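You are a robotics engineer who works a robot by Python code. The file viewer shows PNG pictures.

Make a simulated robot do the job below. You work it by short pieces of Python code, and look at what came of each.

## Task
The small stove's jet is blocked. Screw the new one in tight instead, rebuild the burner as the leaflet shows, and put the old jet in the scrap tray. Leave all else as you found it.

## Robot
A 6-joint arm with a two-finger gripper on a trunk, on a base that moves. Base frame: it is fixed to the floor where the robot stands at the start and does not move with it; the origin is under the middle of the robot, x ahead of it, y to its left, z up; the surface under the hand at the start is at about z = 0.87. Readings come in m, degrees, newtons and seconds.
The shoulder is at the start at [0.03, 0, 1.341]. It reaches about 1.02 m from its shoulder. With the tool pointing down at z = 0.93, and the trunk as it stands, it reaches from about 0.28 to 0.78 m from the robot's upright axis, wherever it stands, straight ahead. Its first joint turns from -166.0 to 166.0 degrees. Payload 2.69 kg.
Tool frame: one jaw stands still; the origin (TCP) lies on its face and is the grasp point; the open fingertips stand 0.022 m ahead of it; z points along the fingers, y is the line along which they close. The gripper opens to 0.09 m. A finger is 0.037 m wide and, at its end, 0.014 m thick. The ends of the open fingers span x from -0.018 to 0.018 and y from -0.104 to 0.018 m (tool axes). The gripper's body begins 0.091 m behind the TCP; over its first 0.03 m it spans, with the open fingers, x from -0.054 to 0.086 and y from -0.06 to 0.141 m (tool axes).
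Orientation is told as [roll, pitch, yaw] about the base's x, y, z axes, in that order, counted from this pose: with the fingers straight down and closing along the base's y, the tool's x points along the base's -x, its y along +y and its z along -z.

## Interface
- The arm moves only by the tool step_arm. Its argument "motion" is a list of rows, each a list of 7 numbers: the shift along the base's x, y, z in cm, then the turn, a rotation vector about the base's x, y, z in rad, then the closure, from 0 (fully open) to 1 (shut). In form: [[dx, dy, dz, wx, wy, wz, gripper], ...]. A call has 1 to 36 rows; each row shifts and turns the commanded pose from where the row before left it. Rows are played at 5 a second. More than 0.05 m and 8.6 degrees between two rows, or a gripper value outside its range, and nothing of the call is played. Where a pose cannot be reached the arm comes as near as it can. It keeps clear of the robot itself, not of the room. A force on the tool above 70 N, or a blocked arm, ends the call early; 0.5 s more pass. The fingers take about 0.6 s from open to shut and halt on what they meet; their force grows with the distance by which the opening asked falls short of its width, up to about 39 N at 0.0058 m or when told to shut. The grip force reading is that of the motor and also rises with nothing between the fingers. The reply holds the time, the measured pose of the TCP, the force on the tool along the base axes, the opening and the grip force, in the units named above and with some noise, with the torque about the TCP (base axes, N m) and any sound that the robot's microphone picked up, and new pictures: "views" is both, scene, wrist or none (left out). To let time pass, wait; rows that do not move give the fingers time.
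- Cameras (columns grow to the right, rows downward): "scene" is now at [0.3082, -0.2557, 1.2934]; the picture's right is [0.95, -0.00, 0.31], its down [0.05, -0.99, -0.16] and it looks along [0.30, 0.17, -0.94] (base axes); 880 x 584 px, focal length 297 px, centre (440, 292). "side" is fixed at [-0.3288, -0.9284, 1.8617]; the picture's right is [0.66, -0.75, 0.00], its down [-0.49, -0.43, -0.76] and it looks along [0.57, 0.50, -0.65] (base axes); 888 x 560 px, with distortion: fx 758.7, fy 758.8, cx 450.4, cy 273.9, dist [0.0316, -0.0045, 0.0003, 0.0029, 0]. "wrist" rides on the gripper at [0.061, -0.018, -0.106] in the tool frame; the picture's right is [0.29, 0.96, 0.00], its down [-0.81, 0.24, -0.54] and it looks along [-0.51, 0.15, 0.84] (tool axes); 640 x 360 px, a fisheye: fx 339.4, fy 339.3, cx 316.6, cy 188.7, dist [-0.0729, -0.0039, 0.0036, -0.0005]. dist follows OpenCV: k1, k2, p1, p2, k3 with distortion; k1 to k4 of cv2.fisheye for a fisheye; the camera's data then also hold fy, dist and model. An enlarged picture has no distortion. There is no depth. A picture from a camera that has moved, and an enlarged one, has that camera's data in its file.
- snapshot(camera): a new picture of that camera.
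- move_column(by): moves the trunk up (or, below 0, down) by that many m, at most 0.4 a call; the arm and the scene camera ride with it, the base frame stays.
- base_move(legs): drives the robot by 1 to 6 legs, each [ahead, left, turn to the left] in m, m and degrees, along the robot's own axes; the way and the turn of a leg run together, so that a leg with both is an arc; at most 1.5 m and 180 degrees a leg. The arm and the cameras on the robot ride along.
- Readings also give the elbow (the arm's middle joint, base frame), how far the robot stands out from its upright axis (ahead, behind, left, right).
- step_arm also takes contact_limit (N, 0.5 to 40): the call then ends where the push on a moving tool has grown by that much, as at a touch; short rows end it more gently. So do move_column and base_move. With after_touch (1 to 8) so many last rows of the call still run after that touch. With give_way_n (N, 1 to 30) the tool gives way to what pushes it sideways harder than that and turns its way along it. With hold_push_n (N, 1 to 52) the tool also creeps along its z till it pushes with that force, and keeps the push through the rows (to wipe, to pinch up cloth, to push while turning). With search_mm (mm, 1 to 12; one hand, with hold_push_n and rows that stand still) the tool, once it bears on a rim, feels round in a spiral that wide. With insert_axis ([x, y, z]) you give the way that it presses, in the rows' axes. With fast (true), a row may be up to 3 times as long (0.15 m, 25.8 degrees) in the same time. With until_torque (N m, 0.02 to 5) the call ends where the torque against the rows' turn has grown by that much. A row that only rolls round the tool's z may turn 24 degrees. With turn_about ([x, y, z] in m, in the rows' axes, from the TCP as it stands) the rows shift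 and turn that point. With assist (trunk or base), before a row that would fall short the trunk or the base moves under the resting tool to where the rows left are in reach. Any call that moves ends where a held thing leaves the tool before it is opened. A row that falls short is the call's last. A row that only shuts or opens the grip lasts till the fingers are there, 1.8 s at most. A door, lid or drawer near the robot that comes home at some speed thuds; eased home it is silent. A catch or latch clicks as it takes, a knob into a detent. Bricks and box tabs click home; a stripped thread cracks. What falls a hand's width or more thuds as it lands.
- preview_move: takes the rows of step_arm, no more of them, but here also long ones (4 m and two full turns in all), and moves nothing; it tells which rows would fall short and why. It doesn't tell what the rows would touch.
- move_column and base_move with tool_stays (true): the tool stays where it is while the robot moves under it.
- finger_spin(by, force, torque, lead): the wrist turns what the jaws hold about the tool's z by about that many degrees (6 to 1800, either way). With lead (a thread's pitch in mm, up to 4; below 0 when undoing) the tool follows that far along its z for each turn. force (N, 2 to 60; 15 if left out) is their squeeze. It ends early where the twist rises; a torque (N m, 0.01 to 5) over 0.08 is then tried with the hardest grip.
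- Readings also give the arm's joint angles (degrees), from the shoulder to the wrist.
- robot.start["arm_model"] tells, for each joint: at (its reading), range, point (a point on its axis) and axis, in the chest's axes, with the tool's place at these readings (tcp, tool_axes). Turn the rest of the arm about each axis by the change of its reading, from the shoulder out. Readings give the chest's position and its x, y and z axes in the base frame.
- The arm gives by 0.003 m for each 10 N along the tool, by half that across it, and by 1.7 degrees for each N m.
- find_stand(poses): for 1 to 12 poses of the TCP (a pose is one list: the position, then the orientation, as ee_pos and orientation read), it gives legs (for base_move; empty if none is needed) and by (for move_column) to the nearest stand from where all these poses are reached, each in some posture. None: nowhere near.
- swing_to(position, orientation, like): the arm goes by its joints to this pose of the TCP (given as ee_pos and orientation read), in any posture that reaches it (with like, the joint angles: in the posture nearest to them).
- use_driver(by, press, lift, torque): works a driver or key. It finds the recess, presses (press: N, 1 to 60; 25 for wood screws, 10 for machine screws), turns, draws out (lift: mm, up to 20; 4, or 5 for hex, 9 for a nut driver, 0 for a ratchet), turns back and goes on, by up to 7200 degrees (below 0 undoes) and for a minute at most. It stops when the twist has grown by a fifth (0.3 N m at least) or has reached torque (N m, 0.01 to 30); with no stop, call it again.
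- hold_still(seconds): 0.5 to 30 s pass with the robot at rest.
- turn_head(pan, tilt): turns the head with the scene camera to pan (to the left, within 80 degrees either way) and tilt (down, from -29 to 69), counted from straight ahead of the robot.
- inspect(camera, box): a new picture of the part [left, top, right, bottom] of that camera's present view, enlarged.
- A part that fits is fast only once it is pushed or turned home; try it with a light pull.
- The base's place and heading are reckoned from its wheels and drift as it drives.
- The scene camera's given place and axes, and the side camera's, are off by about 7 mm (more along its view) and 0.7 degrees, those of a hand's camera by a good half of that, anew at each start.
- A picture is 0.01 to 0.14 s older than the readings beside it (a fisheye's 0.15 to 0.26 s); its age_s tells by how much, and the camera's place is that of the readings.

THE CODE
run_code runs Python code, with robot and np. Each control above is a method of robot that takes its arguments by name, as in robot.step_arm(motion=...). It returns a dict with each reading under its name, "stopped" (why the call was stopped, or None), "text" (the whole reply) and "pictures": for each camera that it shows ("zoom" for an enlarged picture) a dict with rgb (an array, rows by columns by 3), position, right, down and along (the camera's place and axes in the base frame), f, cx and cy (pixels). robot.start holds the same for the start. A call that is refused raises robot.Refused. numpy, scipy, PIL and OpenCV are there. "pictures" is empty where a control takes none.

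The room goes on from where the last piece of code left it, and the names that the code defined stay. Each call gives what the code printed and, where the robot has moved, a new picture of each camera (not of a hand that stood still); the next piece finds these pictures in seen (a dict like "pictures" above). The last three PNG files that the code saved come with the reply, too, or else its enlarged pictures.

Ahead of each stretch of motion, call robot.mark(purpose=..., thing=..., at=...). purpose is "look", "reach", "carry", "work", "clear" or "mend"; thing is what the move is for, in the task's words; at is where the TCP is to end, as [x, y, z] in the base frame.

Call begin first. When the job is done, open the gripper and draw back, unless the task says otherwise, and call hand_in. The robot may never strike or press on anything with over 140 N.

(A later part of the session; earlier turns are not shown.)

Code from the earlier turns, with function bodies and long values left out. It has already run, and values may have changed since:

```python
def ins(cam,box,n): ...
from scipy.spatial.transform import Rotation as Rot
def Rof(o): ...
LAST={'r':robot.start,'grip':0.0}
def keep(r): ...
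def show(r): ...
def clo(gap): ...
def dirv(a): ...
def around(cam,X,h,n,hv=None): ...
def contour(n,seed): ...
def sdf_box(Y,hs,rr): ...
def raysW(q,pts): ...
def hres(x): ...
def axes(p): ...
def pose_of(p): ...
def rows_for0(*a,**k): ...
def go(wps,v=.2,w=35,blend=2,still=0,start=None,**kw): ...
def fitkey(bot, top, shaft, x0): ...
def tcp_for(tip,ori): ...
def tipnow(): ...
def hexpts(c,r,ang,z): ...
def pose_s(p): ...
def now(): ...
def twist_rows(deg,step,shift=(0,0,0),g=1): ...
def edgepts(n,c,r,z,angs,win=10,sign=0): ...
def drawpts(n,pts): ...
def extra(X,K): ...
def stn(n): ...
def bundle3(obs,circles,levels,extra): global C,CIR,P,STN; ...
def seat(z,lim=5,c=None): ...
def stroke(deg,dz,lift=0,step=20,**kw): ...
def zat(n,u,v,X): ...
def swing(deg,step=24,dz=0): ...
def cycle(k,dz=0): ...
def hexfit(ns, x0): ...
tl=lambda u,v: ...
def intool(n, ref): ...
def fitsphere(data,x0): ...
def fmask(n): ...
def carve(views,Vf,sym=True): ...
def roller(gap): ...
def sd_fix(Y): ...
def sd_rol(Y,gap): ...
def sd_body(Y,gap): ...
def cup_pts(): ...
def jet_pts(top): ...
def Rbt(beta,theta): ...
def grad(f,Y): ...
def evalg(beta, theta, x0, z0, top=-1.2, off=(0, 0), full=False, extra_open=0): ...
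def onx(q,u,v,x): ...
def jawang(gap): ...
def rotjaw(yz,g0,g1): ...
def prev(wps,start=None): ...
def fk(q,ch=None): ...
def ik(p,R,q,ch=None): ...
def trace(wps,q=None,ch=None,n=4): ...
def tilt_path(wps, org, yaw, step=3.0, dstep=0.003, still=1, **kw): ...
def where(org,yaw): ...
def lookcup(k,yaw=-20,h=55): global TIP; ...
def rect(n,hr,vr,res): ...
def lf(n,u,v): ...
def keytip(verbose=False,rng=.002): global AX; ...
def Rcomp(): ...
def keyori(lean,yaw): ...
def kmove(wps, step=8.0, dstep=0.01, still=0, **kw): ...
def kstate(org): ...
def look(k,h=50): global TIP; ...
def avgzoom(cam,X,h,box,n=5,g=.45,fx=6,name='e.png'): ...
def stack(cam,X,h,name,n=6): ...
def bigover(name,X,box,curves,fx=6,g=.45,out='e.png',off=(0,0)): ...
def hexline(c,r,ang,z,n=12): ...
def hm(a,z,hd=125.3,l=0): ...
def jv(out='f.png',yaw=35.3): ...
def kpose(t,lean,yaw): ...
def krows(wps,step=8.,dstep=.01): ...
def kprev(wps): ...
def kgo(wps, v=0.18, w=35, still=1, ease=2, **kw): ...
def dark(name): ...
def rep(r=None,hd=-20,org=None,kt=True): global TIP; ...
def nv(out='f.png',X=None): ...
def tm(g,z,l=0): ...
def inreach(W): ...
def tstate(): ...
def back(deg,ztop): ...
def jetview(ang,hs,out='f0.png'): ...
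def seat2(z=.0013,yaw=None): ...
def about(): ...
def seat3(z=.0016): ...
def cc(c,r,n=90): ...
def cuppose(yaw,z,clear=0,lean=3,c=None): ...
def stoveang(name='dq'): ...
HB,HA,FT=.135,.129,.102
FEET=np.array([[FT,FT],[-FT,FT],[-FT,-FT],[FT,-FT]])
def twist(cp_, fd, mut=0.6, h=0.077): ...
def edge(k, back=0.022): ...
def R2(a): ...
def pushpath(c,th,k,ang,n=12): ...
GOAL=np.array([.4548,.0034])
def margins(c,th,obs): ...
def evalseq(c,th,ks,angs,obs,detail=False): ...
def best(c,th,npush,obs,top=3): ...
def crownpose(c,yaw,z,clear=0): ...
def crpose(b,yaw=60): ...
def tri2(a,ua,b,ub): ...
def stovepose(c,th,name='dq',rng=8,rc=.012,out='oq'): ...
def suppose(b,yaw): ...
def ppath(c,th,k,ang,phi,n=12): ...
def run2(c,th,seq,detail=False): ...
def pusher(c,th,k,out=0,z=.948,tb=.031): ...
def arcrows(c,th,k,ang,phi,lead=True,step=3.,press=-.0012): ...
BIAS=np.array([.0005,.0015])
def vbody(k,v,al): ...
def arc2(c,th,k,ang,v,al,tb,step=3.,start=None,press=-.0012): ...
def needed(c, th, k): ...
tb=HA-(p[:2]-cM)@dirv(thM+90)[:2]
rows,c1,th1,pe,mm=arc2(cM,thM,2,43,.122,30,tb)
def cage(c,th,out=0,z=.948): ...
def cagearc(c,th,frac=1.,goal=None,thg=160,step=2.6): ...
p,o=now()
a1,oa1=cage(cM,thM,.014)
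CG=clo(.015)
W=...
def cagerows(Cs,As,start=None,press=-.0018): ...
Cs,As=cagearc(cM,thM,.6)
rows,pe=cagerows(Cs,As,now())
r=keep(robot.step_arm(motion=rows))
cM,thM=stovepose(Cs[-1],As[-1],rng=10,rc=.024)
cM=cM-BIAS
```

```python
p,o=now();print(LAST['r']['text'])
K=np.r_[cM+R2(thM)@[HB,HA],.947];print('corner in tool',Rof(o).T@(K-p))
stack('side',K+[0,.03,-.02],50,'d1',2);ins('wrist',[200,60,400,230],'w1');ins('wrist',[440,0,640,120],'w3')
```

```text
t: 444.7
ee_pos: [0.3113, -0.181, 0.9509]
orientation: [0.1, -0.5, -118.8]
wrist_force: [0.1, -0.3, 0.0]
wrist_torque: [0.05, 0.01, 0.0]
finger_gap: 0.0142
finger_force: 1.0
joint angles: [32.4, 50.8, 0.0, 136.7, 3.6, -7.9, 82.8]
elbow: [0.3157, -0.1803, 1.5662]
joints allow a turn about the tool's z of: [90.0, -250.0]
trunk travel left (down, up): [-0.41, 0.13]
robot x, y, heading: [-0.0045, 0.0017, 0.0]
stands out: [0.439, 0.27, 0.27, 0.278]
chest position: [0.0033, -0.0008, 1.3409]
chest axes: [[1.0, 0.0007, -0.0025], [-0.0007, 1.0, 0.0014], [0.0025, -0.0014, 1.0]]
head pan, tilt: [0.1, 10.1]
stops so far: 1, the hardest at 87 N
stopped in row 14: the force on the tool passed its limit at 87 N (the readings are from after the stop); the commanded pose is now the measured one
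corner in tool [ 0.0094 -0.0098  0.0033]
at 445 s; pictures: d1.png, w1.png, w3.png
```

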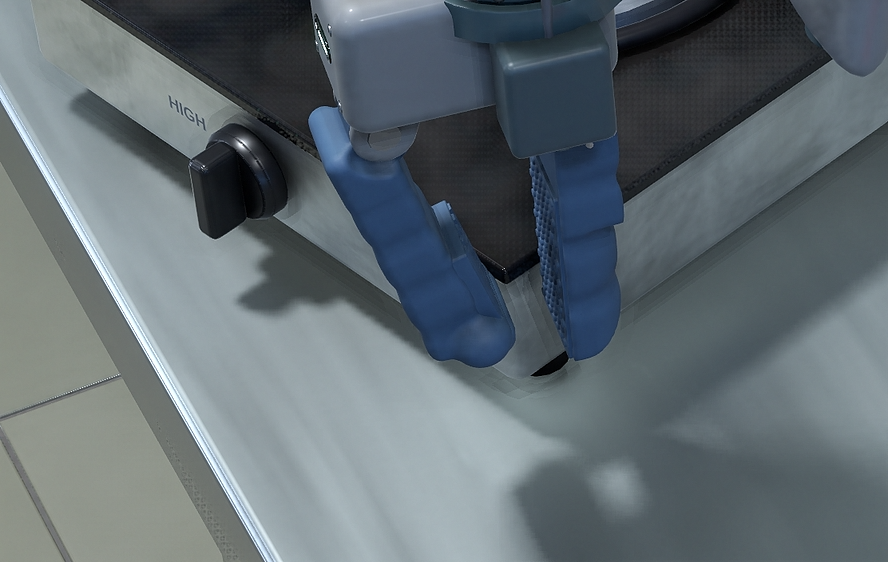

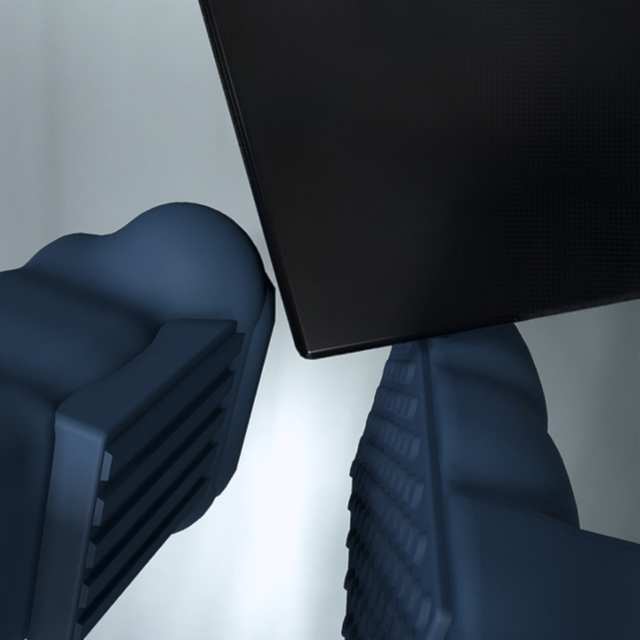

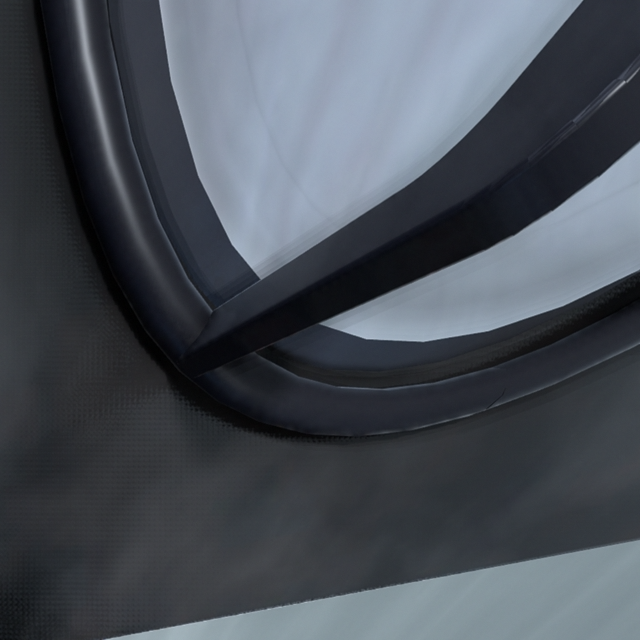

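```python
p,o=now();a2,oa2=pusher(cM,thM,1,.007,tb=.03)
rows,c1,th1,pe,mm=arc2(cM,thM,1,19.3,.135,-3,.03,step=1.0);print(c1,th1,pe,mm,len(rows))
W=[(p+.014*dirv(o[2]),[0,0,o[2]+2],CG,.05),((p+a2)/2+[0,-.013,0],[0,0,-102],1,.06),(a2,oa2,1,.06)]
r=prev([(w[0],w[1]) for w in W]+[pusher(c1,th1,1,-.002,tb=.03)])
if 'every row' in r['text']:
    robot.mark(purpose='mend',thing='small stove, turned by the earlier mishap',at=pe.round(4).tolist())
    r=go(W,blend=2)
    rows,c1,th1,pe,mm=arc2(cM,thM,1,19.3,.135,-3,.03,step=1.0,start=now())
    r=keep(robot.step_arm(motion=rows,contact_limit=28));show(r);print(now(),pe)
    cM,thM=stovepose(c1,th1,rng=14,rc=.03);cM=cM-BIAS;print('off',(cM-GOAL)*1000,thM-160)
```

```text
[0.4525 0.0057] 160.29999999999998 [ 0.3049 -0.0951  0.948 ] [0.0335 0.1722 0.1907] 22
every row is in reach
t 446.3 pos [0.3366, -0.1918, 0.9484] ori [0.0, 0.2, -90.6] F [0.6, 0.4, -0.2] T [0.0, 0.04, -0.01] gap 0.0 gf 30.1 stopped None J [32.3, 51.3, 0.0, 132.1, -2.9, -3.5, 61.2]
    ["joints allow a turn about the tool's z of: [120.0, -240.0]", 'stops so far: 1, the hardest at 87 N']
  cam-pose [ 0.3352 -0.1916  0.9472] [ -0.0261   0.1864 -90.6013]
t 448.3 pos [0.3345, -0.1782, 0.95] ori [0.3, -0.5, -92.7] F [0.1, -0.7, 0.4] T [0.0, 0.01, -0.01] gap 0.0 gf 30.1 stopped stopped in row 7: the force on the tool changed by as much as was asked; the commanded pose now lies on the row's line, as far along as the tool got J [30.3, 50.9, 0.0, 133.9, 2.6, -5.5, 60.0]
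    ["joints allow a turn about the tool's z of: [110.0, -240.0]", 'stops so far: 1, the hardest at 87 N', "stopped in row 7: the force on the tool changed by as much as was asked; the commanded pose now lies on the row's line, as far along as the tool got"]
(array([ 0.3337, -0.1775,  0.9491]), array([  0.2355,  -0.4402, -92.8739])) [ 0.3049 -0.0951  0.948 ]
stove [ 34.3882   0.437   -0.0263 172.3   ]
off [-18.348  -31.2112] 12.299999999999983
at 448 s; pictures: scene, wrist, side, dq.png, oq.png
```

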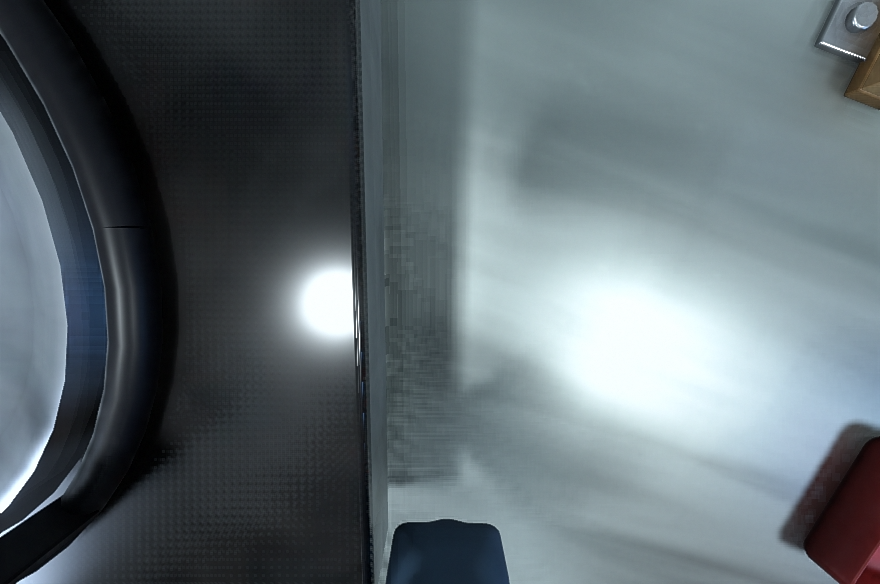

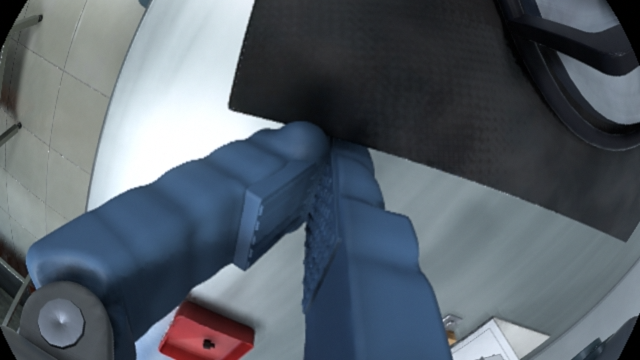

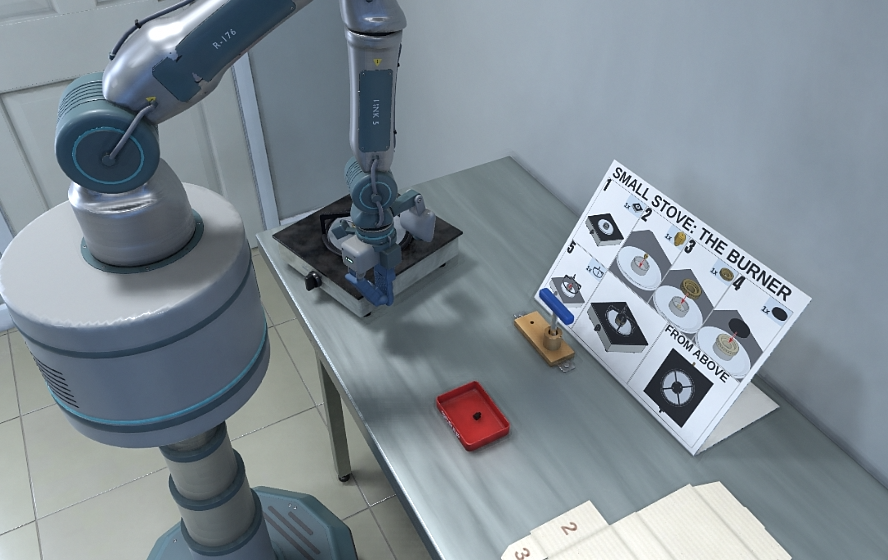

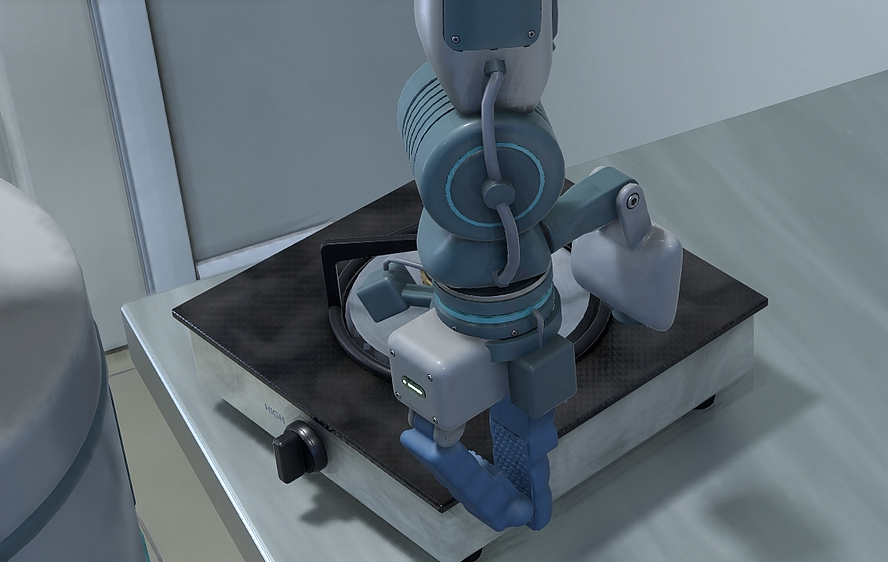

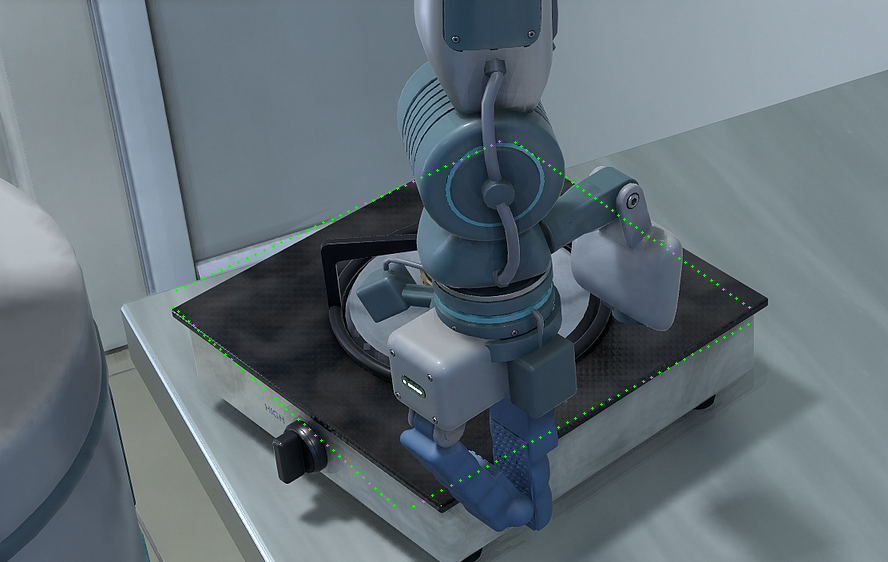

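```python
cM,thM=stovepose(np.array([.443,-.034]),178,rng=4,rc=.008);cM=cM-BIAS;print('off',(cM-GOAL)*1000,thM-160,needed(cM,thM,1))
p,o=now();print('tb',HB-(p[:2]-cM)@dirv(thM)[:2],'gap to edge',(p[:2]-cM)@dirv(thM+90)[:2]-HA)
stack('side',np.r_[cM,.93]+[-.08,-.08,0],55,'d1',2);ins('wrist',[200,60,400,230],'w1')
print('feet',(cM+FEET@R2(thM).T).round(3),margins(cM,thM,['leaf','hold']))
```

```text
stove [ 74.1045   0.4415  -0.0315 177.2   ]
off [-13.8 -36.4] 17.19999999999999 (np.float64(17.19999999999999), np.float64(0.1301636724348924), np.float64(-9.362763911963157))
tb 0.03490980612025775 gap to edge 0.020575096705183038
feet [[ 0.334 -0.13 ]
 [ 0.538 -0.14 ]
 [ 0.548  0.064]
 [ 0.344  0.074]] (np.float64(0.03324330545896093), np.float64(0.1729909018755098), np.float64(0.19704716315786885))
at 448 s; pictures: oq.png, d1.png, w1.png
```

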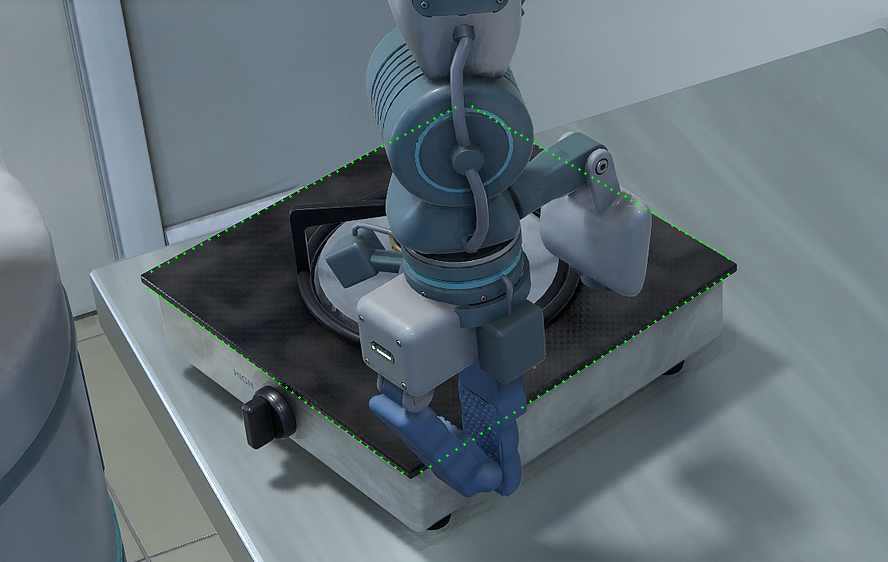

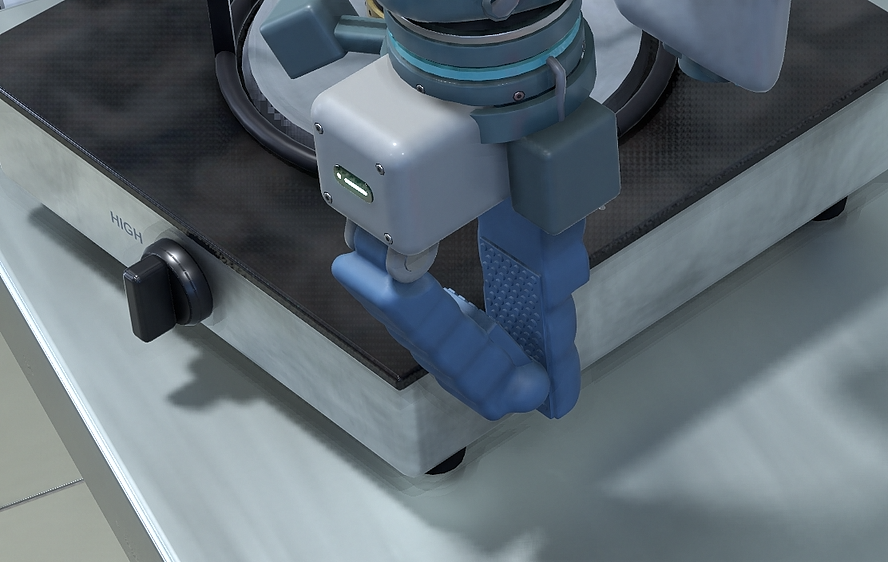

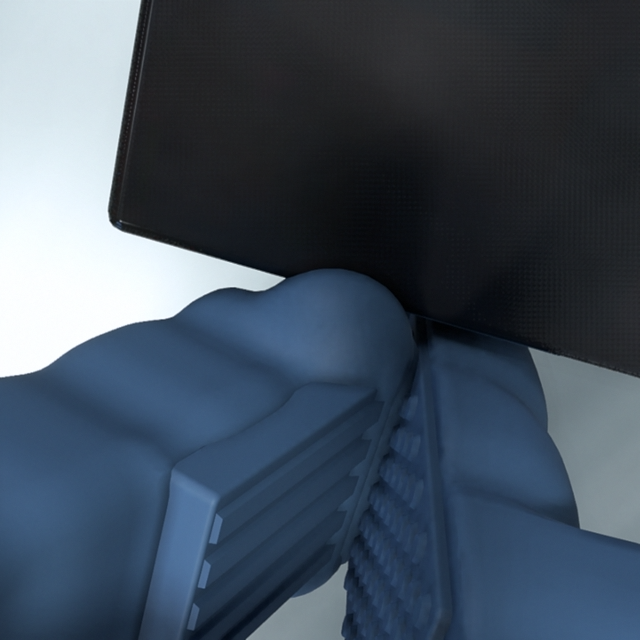

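```python
p,o=now();ZP=.935
a2,oa2=pusher(cM,thM,1,.006,z=ZP,tb=.028)
_pusher=pusher
def pusher(c,th,k,out=0,z=None,tb=.031):return _pusher(c,th,k,out,ZP if z is None else z,tb)
rows,c1,th1,pe,mm=arc2(cM,thM,1,17,.135,-4,.028,step=1.0);print(c1,th1,pe,mm)
r=prev([(a2,oa2),pusher(c1,th1,1,-.002,tb=.028)])
if 'every row' in r['text']:
    robot.mark(purpose='mend',thing='small stove, turned by the earlier mishap',at=pe.round(4).tolist())
    r=go([(np.r_[a2[:2],p[2]-.002],oa2,1,.04),(a2,oa2,1,.04)],blend=2)
    ins('wrist',[200,60,400,230],'w1')
    rows,c1,th1,pe,mm=arc2(cM,thM,1,17,.135,-4,.028,step=1.0,start=now())
    r=keep(robot.step_arm(motion=rows,contact_limit=32));show(r);print(now(),pe)
    p,o=now();tg=o[2]+270;cg=p[:2]-dirv(tg+90)[:2]*(HA+.017)-dirv(tg)[:2]*(HB-.03)
    cM,thM=stovepose(cg,tg,rng=8,rc=.02);cM=cM-BIAS;print('off',(cM-GOAL)*1000,thM-160)
```

```text
[0.4515 0.0055] 160.2 [ 0.3019 -0.0943  0.935 ] [0.0332 0.173  0.197 ]
every row is in reach
t 449.4 pos [0.327, -0.1794, 0.9367] ori [0.1, 0.3, -92.9] F [0.5, 0.0, 0.1] T [-0.03, 0.01, -0.02] gap 0.0 gf 30.2 stopped None J [31.3, 53.2, 0.0, 133.5, -2.3, -6.9, 63.9]
    ["joints allow a turn about the tool's z of: [110.0, -240.0]", 'stops so far: 1, the hardest at 87 N']
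  cam-pose [ 0.3261 -0.1788  0.9354] [  0.054    0.2522 -92.9979]
t 451.3 pos [0.3254, -0.1684, 0.9357] ori [-0.3, -0.1, -95.1] F [0.2, -0.1, 0.2] T [0.01, -0.01, -0.03] gap 0.0 gf 29.7 stopped stopped in row 7: the force on the tool changed by as much as was asked; the commanded pose now lies on the row's line, as far along as the tool got J [29.5, 53.3, 0.0, 134.5, 1.6, -7.7, 64.0]
    ["joints allow a turn about the tool's z of: [110.0, -240.0]", 'stops so far: 1, the hardest at 87 N', "stopped in row 7: the force on the tool changed by as much as was asked; the commanded pose now lies on the row's line, as far along as the tool got"]
(array([ 0.3241, -0.167 ,  0.9351]), array([ -0.3791,  -0.0838, -95.1395])) [ 0.3019 -0.0943  0.935 ]
stove [ 80.9431   0.4402  -0.028  175.4605]
off [-15.0904 -32.8682] 15.460492606530607
at 451 s; pictures: scene, wrist, side, w1.png, dq.png, oq.png
```

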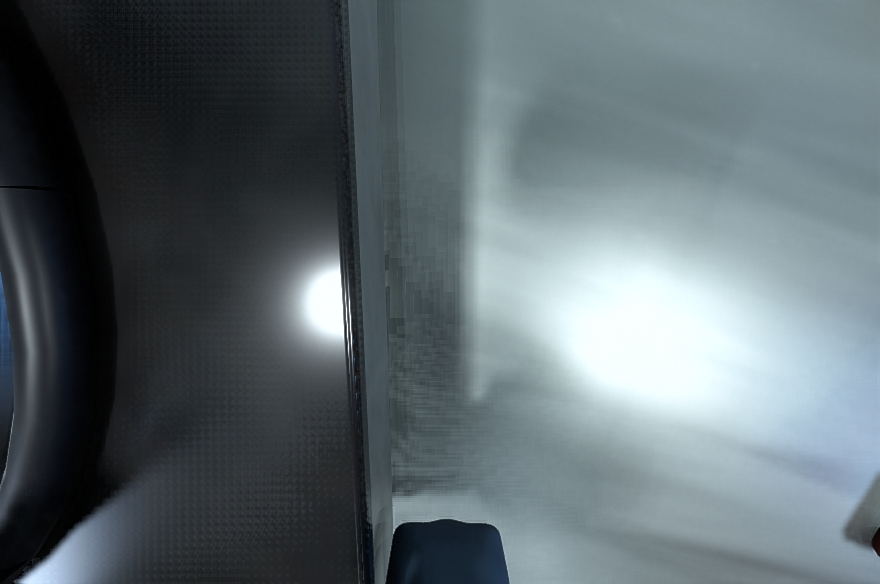

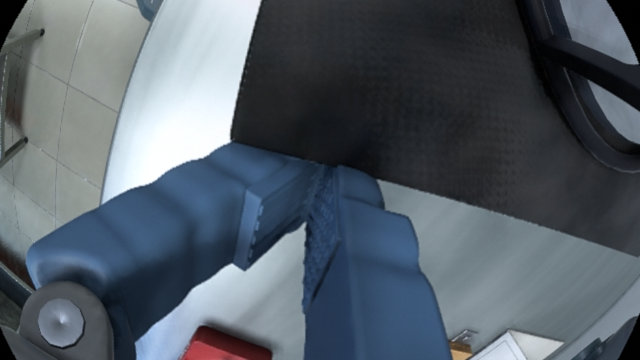

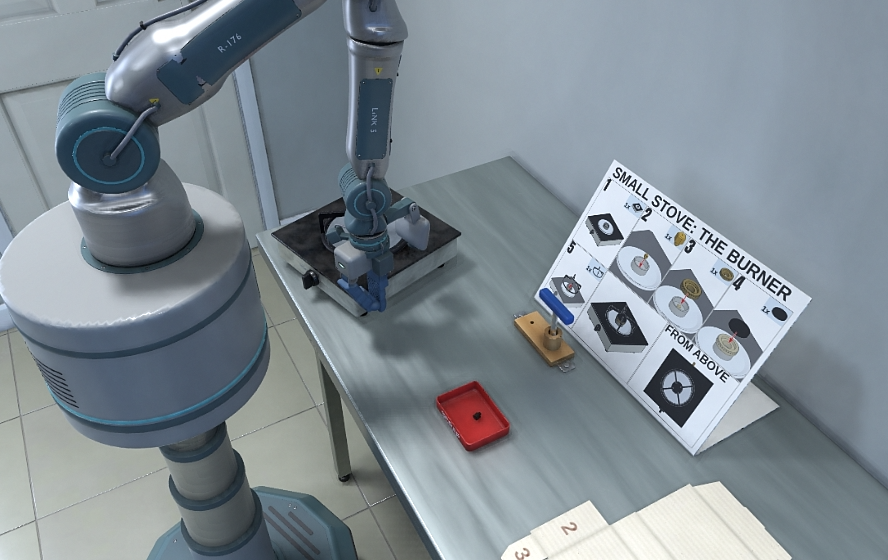

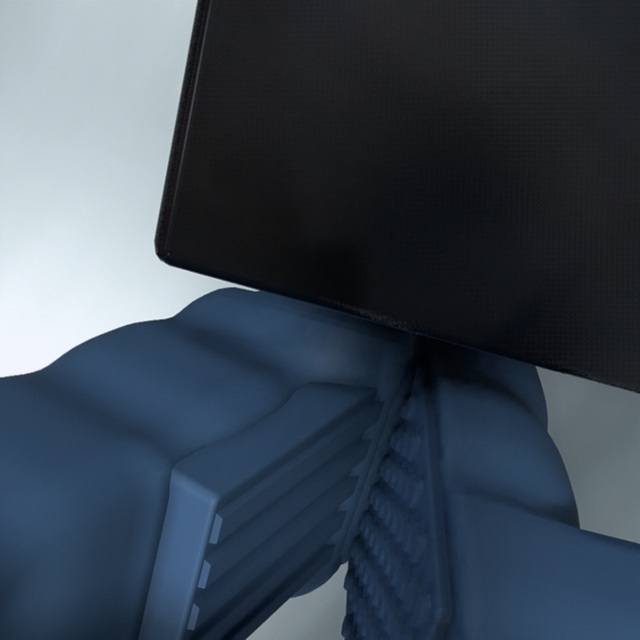

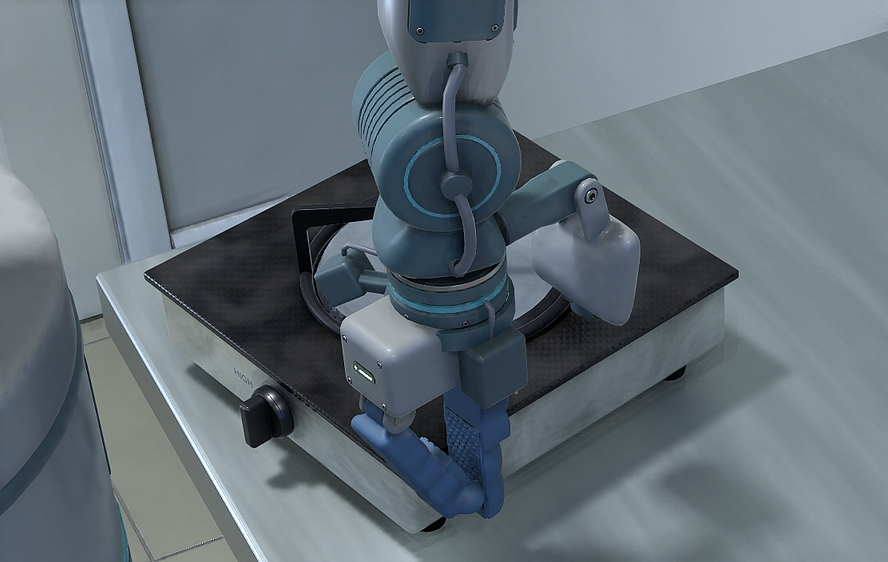

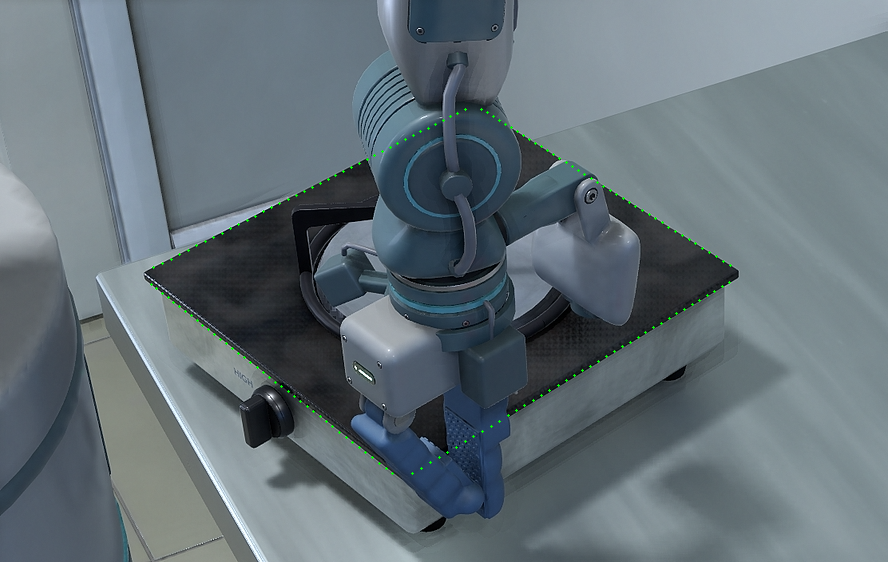

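```python
p,o=now();tb=HB-(p[:2]-cM)@dirv(thM)[:2];print('tb',tb,'gap to edge',(p[:2]-cM)@dirv(thM+90)[:2]-HA)
rows,c1,th1,pe,mm=arc2(cM,thM,1,2.5,.13,5,tb,step=.5)
robot.mark(purpose='mend',thing='small stove, turned by the earlier mishap',at=pe.round(4).tolist())
r=keep(robot.step_arm(motion=rows));show(r);print(now(),p+np.sum(rows,0)[:3]/100)
cM,thM=stovepose(c1,th1,rng=4,rc=.008);cM=cM-BIAS;print('off',(cM-GOAL)*1000,thM-160)
```

```text
tb 0.030589322456958695 gap to edge 0.01722945891891342
t 452.8 pos [0.3205, -0.1618, 0.935] ori [-0.2, 0.1, -97.5] F [-1.5, -14.8, 2.4] T [0.31, 0.13, 0.33] gap 0.0 gf 30.0 stopped None J [28.7, 53.5, 0.0, 135.6, -0.1, -9.0, 68.9]
    ["joints allow a turn about the tool's z of: [100.0, -240.0]", 'stops so far: 1, the hardest at 87 N']
(array([ 0.3195, -0.1602,  0.9344]), array([ -0.2575,   0.2311, -97.6018])) [ 0.3183 -0.1561  0.9351]
stove [ 83.3197   0.4398  -0.0253 173.7605]
off [-15.5123 -30.1968] 13.760492606530619
at 453 s; pictures: scene, wrist, side, dq.png, oq.png
```

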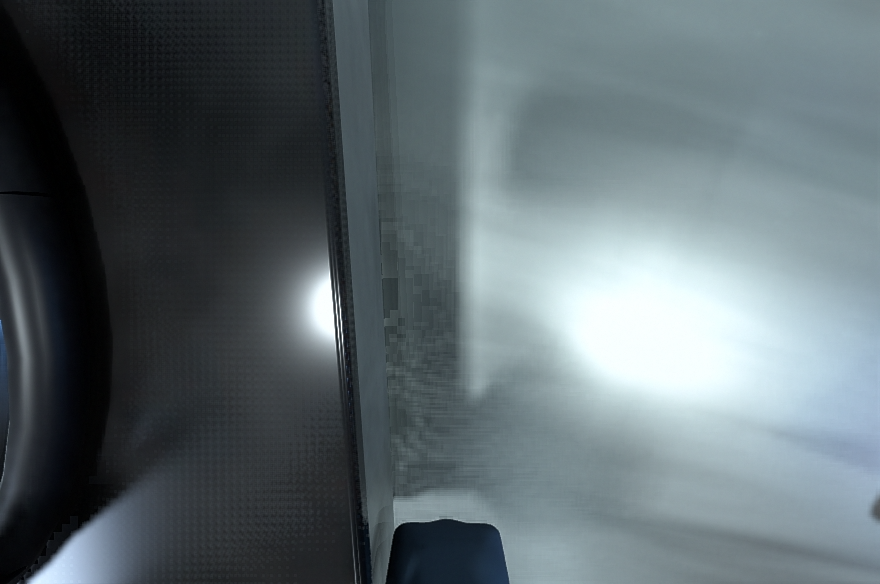

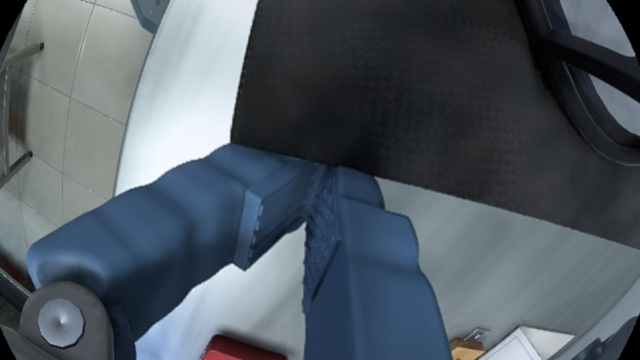

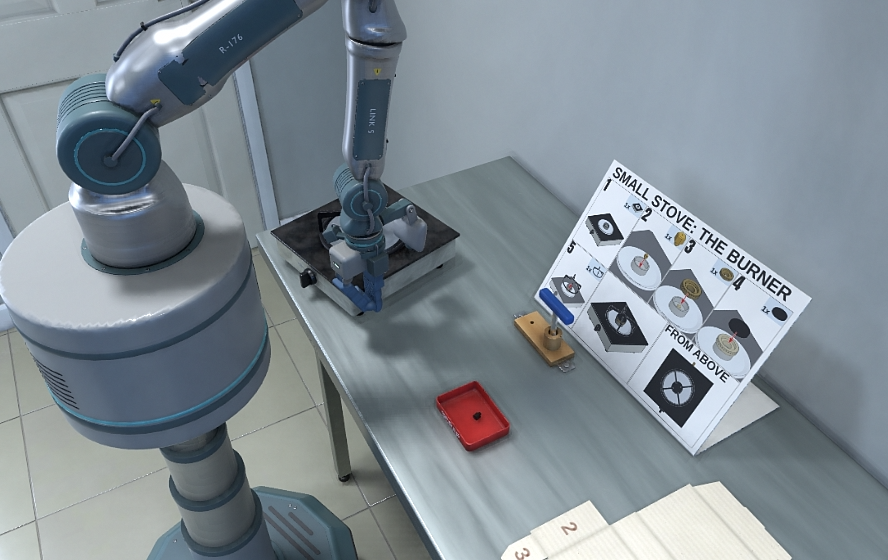

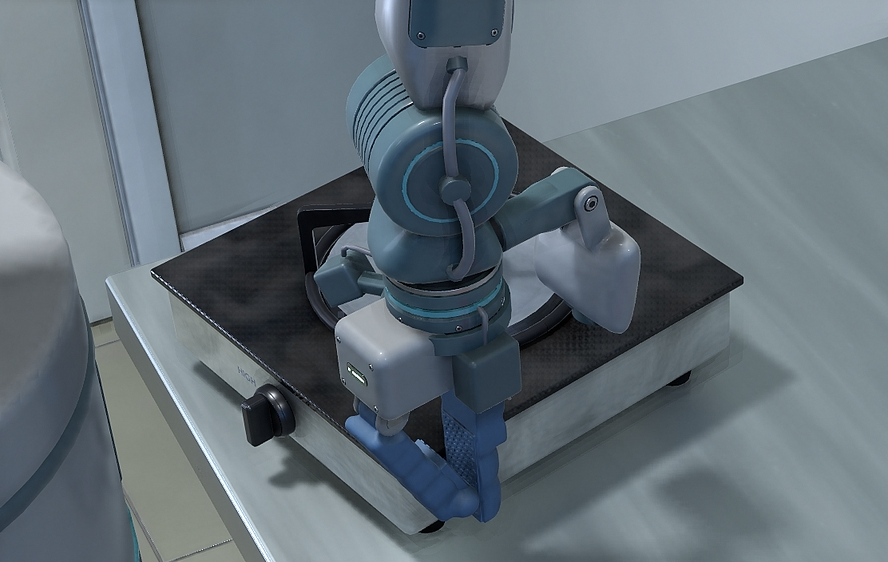

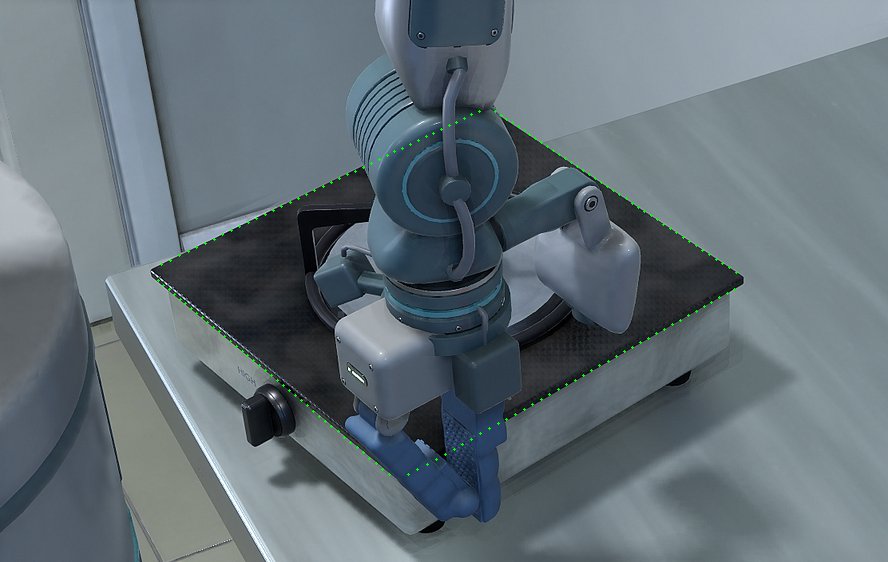

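```python
p,o=now();tb=HB-(p[:2]-cM)@dirv(thM)[:2]
rows,c1,th1,pe,mm=arc2(cM,thM,1,13.7,.13,-2,tb,step=.5);print(len(rows),c1,th1,pe,mm)
r=robot.preview_move(motion=rows);print(r['text'])
if 'every row' in r['text']:
    robot.mark(purpose='mend',thing='small stove, turned by the earlier mishap',at=pe.round(4).tolist())
    r=keep(robot.step_arm(motion=rows));show(r);print(now())
    p,o=now();tg=o[2]+271;cg=p[:2]-dirv(tg+90)[:2]*(HA+.017)-dirv(tg)[:2]*(HB-.03)
    cM,thM=stovepose(cg,tg,rng=6,rc=.016);cM=cM-BIAS;print('off',(cM-GOAL)*1000,thM-160)
```

```text
30 [0.4474 0.0031] 160.06049260653063 [ 0.2998 -0.0971  0.935 ] [0.0338 0.1734 0.2061]
every row is in reach
t 459.1 pos [0.298, -0.0989, 0.9359] ori [-0.4, 0.3, -111.4] F [-7.0, -16.6, 3.9] T [0.26, -0.02, 0.44] gap 0.0 gf 29.7 stopped None J [19.8, 54.4, 0.0, 142.1, -0.8, -16.3, 92.4]
    ["joints allow a turn about the tool's z of: [80.0, -260.0]", 'stops so far: 1, the hardest at 87 N']
(array([ 0.2979, -0.097 ,  0.935 ]), array([  -0.334 ,    0.3426, -111.4811]))
stove [ 75.5498   0.4399   0.0075 159.9189]
off [-15.4349   2.6293] -0.08112699269904056
at 459 s; pictures: scene, wrist, side, dq.png, oq.png
```

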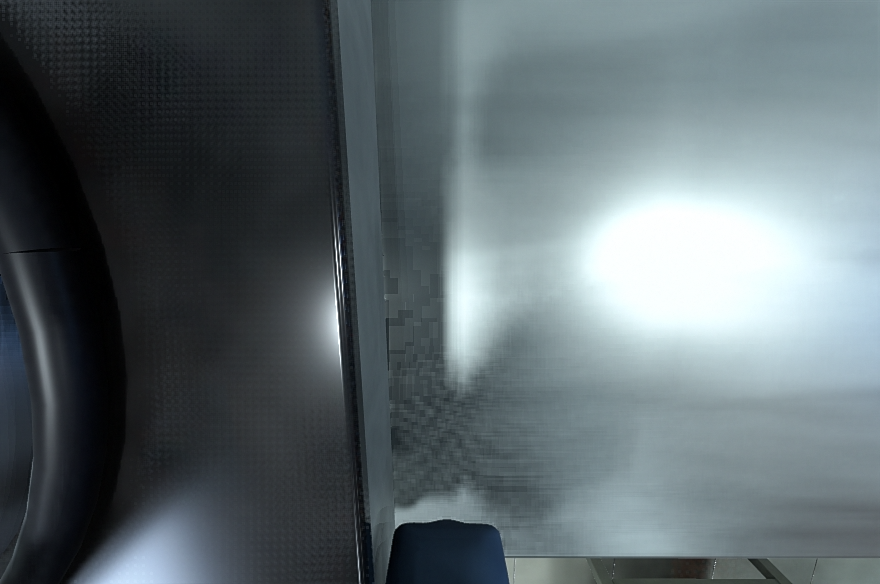

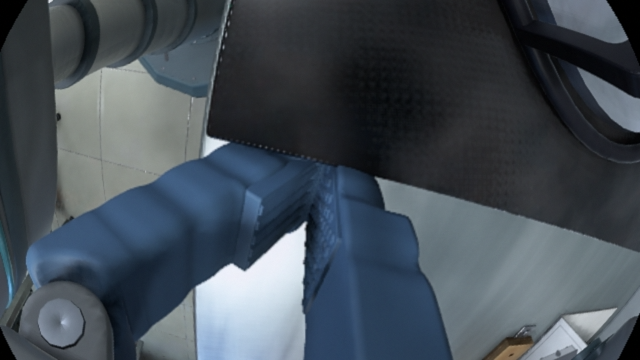

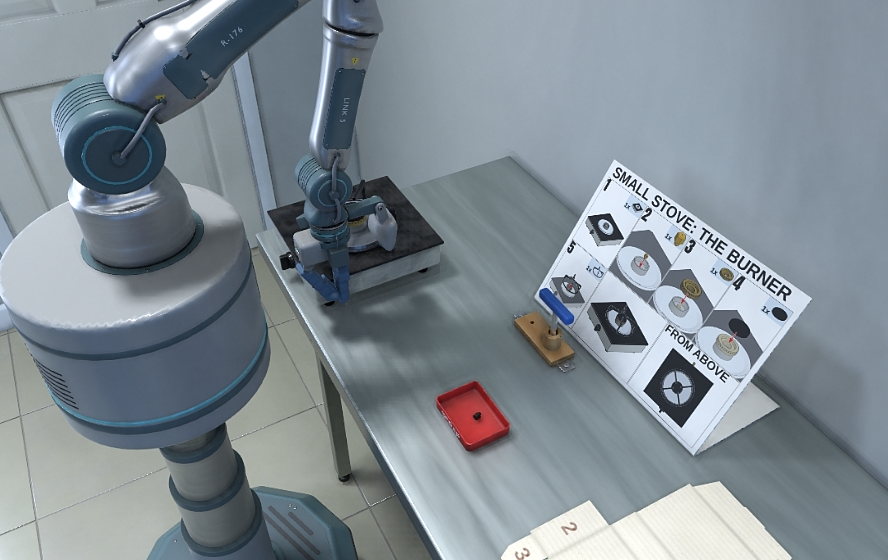

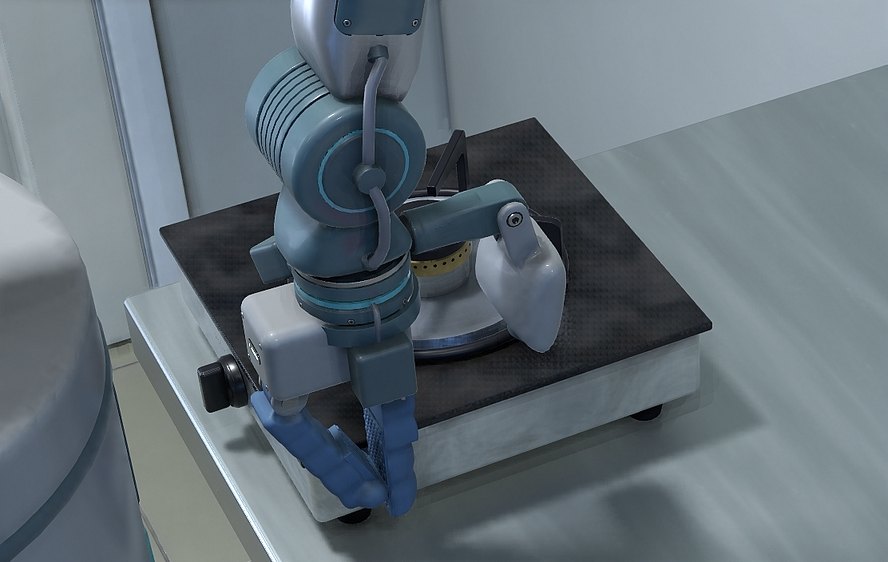

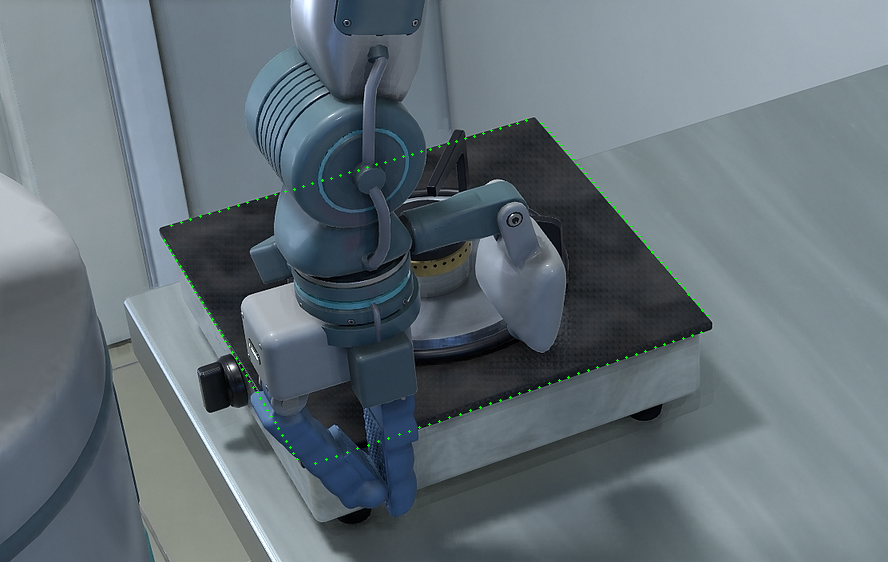

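```python
p,o=now();n=dirv(250)
W=[(p+.016*n,o,1,.06),(p+.04*n+[.012,0,.035],o,1,.12),(np.array([.37,-.20,1.07]),[0,0,o[2]+4],.4),(np.array([.42,-.23,1.15]),[0,0,o[2]+8],0)]
r=prev([(w[0],w[1]) for w in W])
if 'every row' in r['text']:
    robot.mark(purpose='clear',thing='small stove',at=W[-1][0].tolist())
    r=go(W,v=.18,blend=3,still=1)
    cM,thM=stovepose(cM,thM,rng=3,rc=.006);cM=cM-BIAS;print('off',(cM-GOAL)*1000,thM-160)
    stack('side',np.r_[cM,.975],45,'d1',3);stack('scene',np.r_[cM,.975],110,'s5',3)
```

```text
every row is in reach
t 462.6 pos [0.4229, -0.2276, 1.1504] ori [0.1, -0.3, -104.4] F [0.3, 0.3, 0.6] T [-0.01, 0.0, -0.03] gap 0.0895 gf 0.0 stopped None J [30.0, 26.5, 0.0, 121.5, -0.5, 31.6, 74.8]
    ["joints allow a turn about the tool's z of: [90.0, -240.0]", 'stops so far: 1, the hardest at 87 N']
  cam-pose [ 0.4206 -0.2265  1.1491] [   0.0632   -0.3002 -104.4387]
stove [ 88.1424   0.4394   0.008  159.9189]
off [-15.9349   3.1293] -0.08112699269904056
at 463 s; pictures: scene, wrist, side, oq.png, d1.png, s5.png
```

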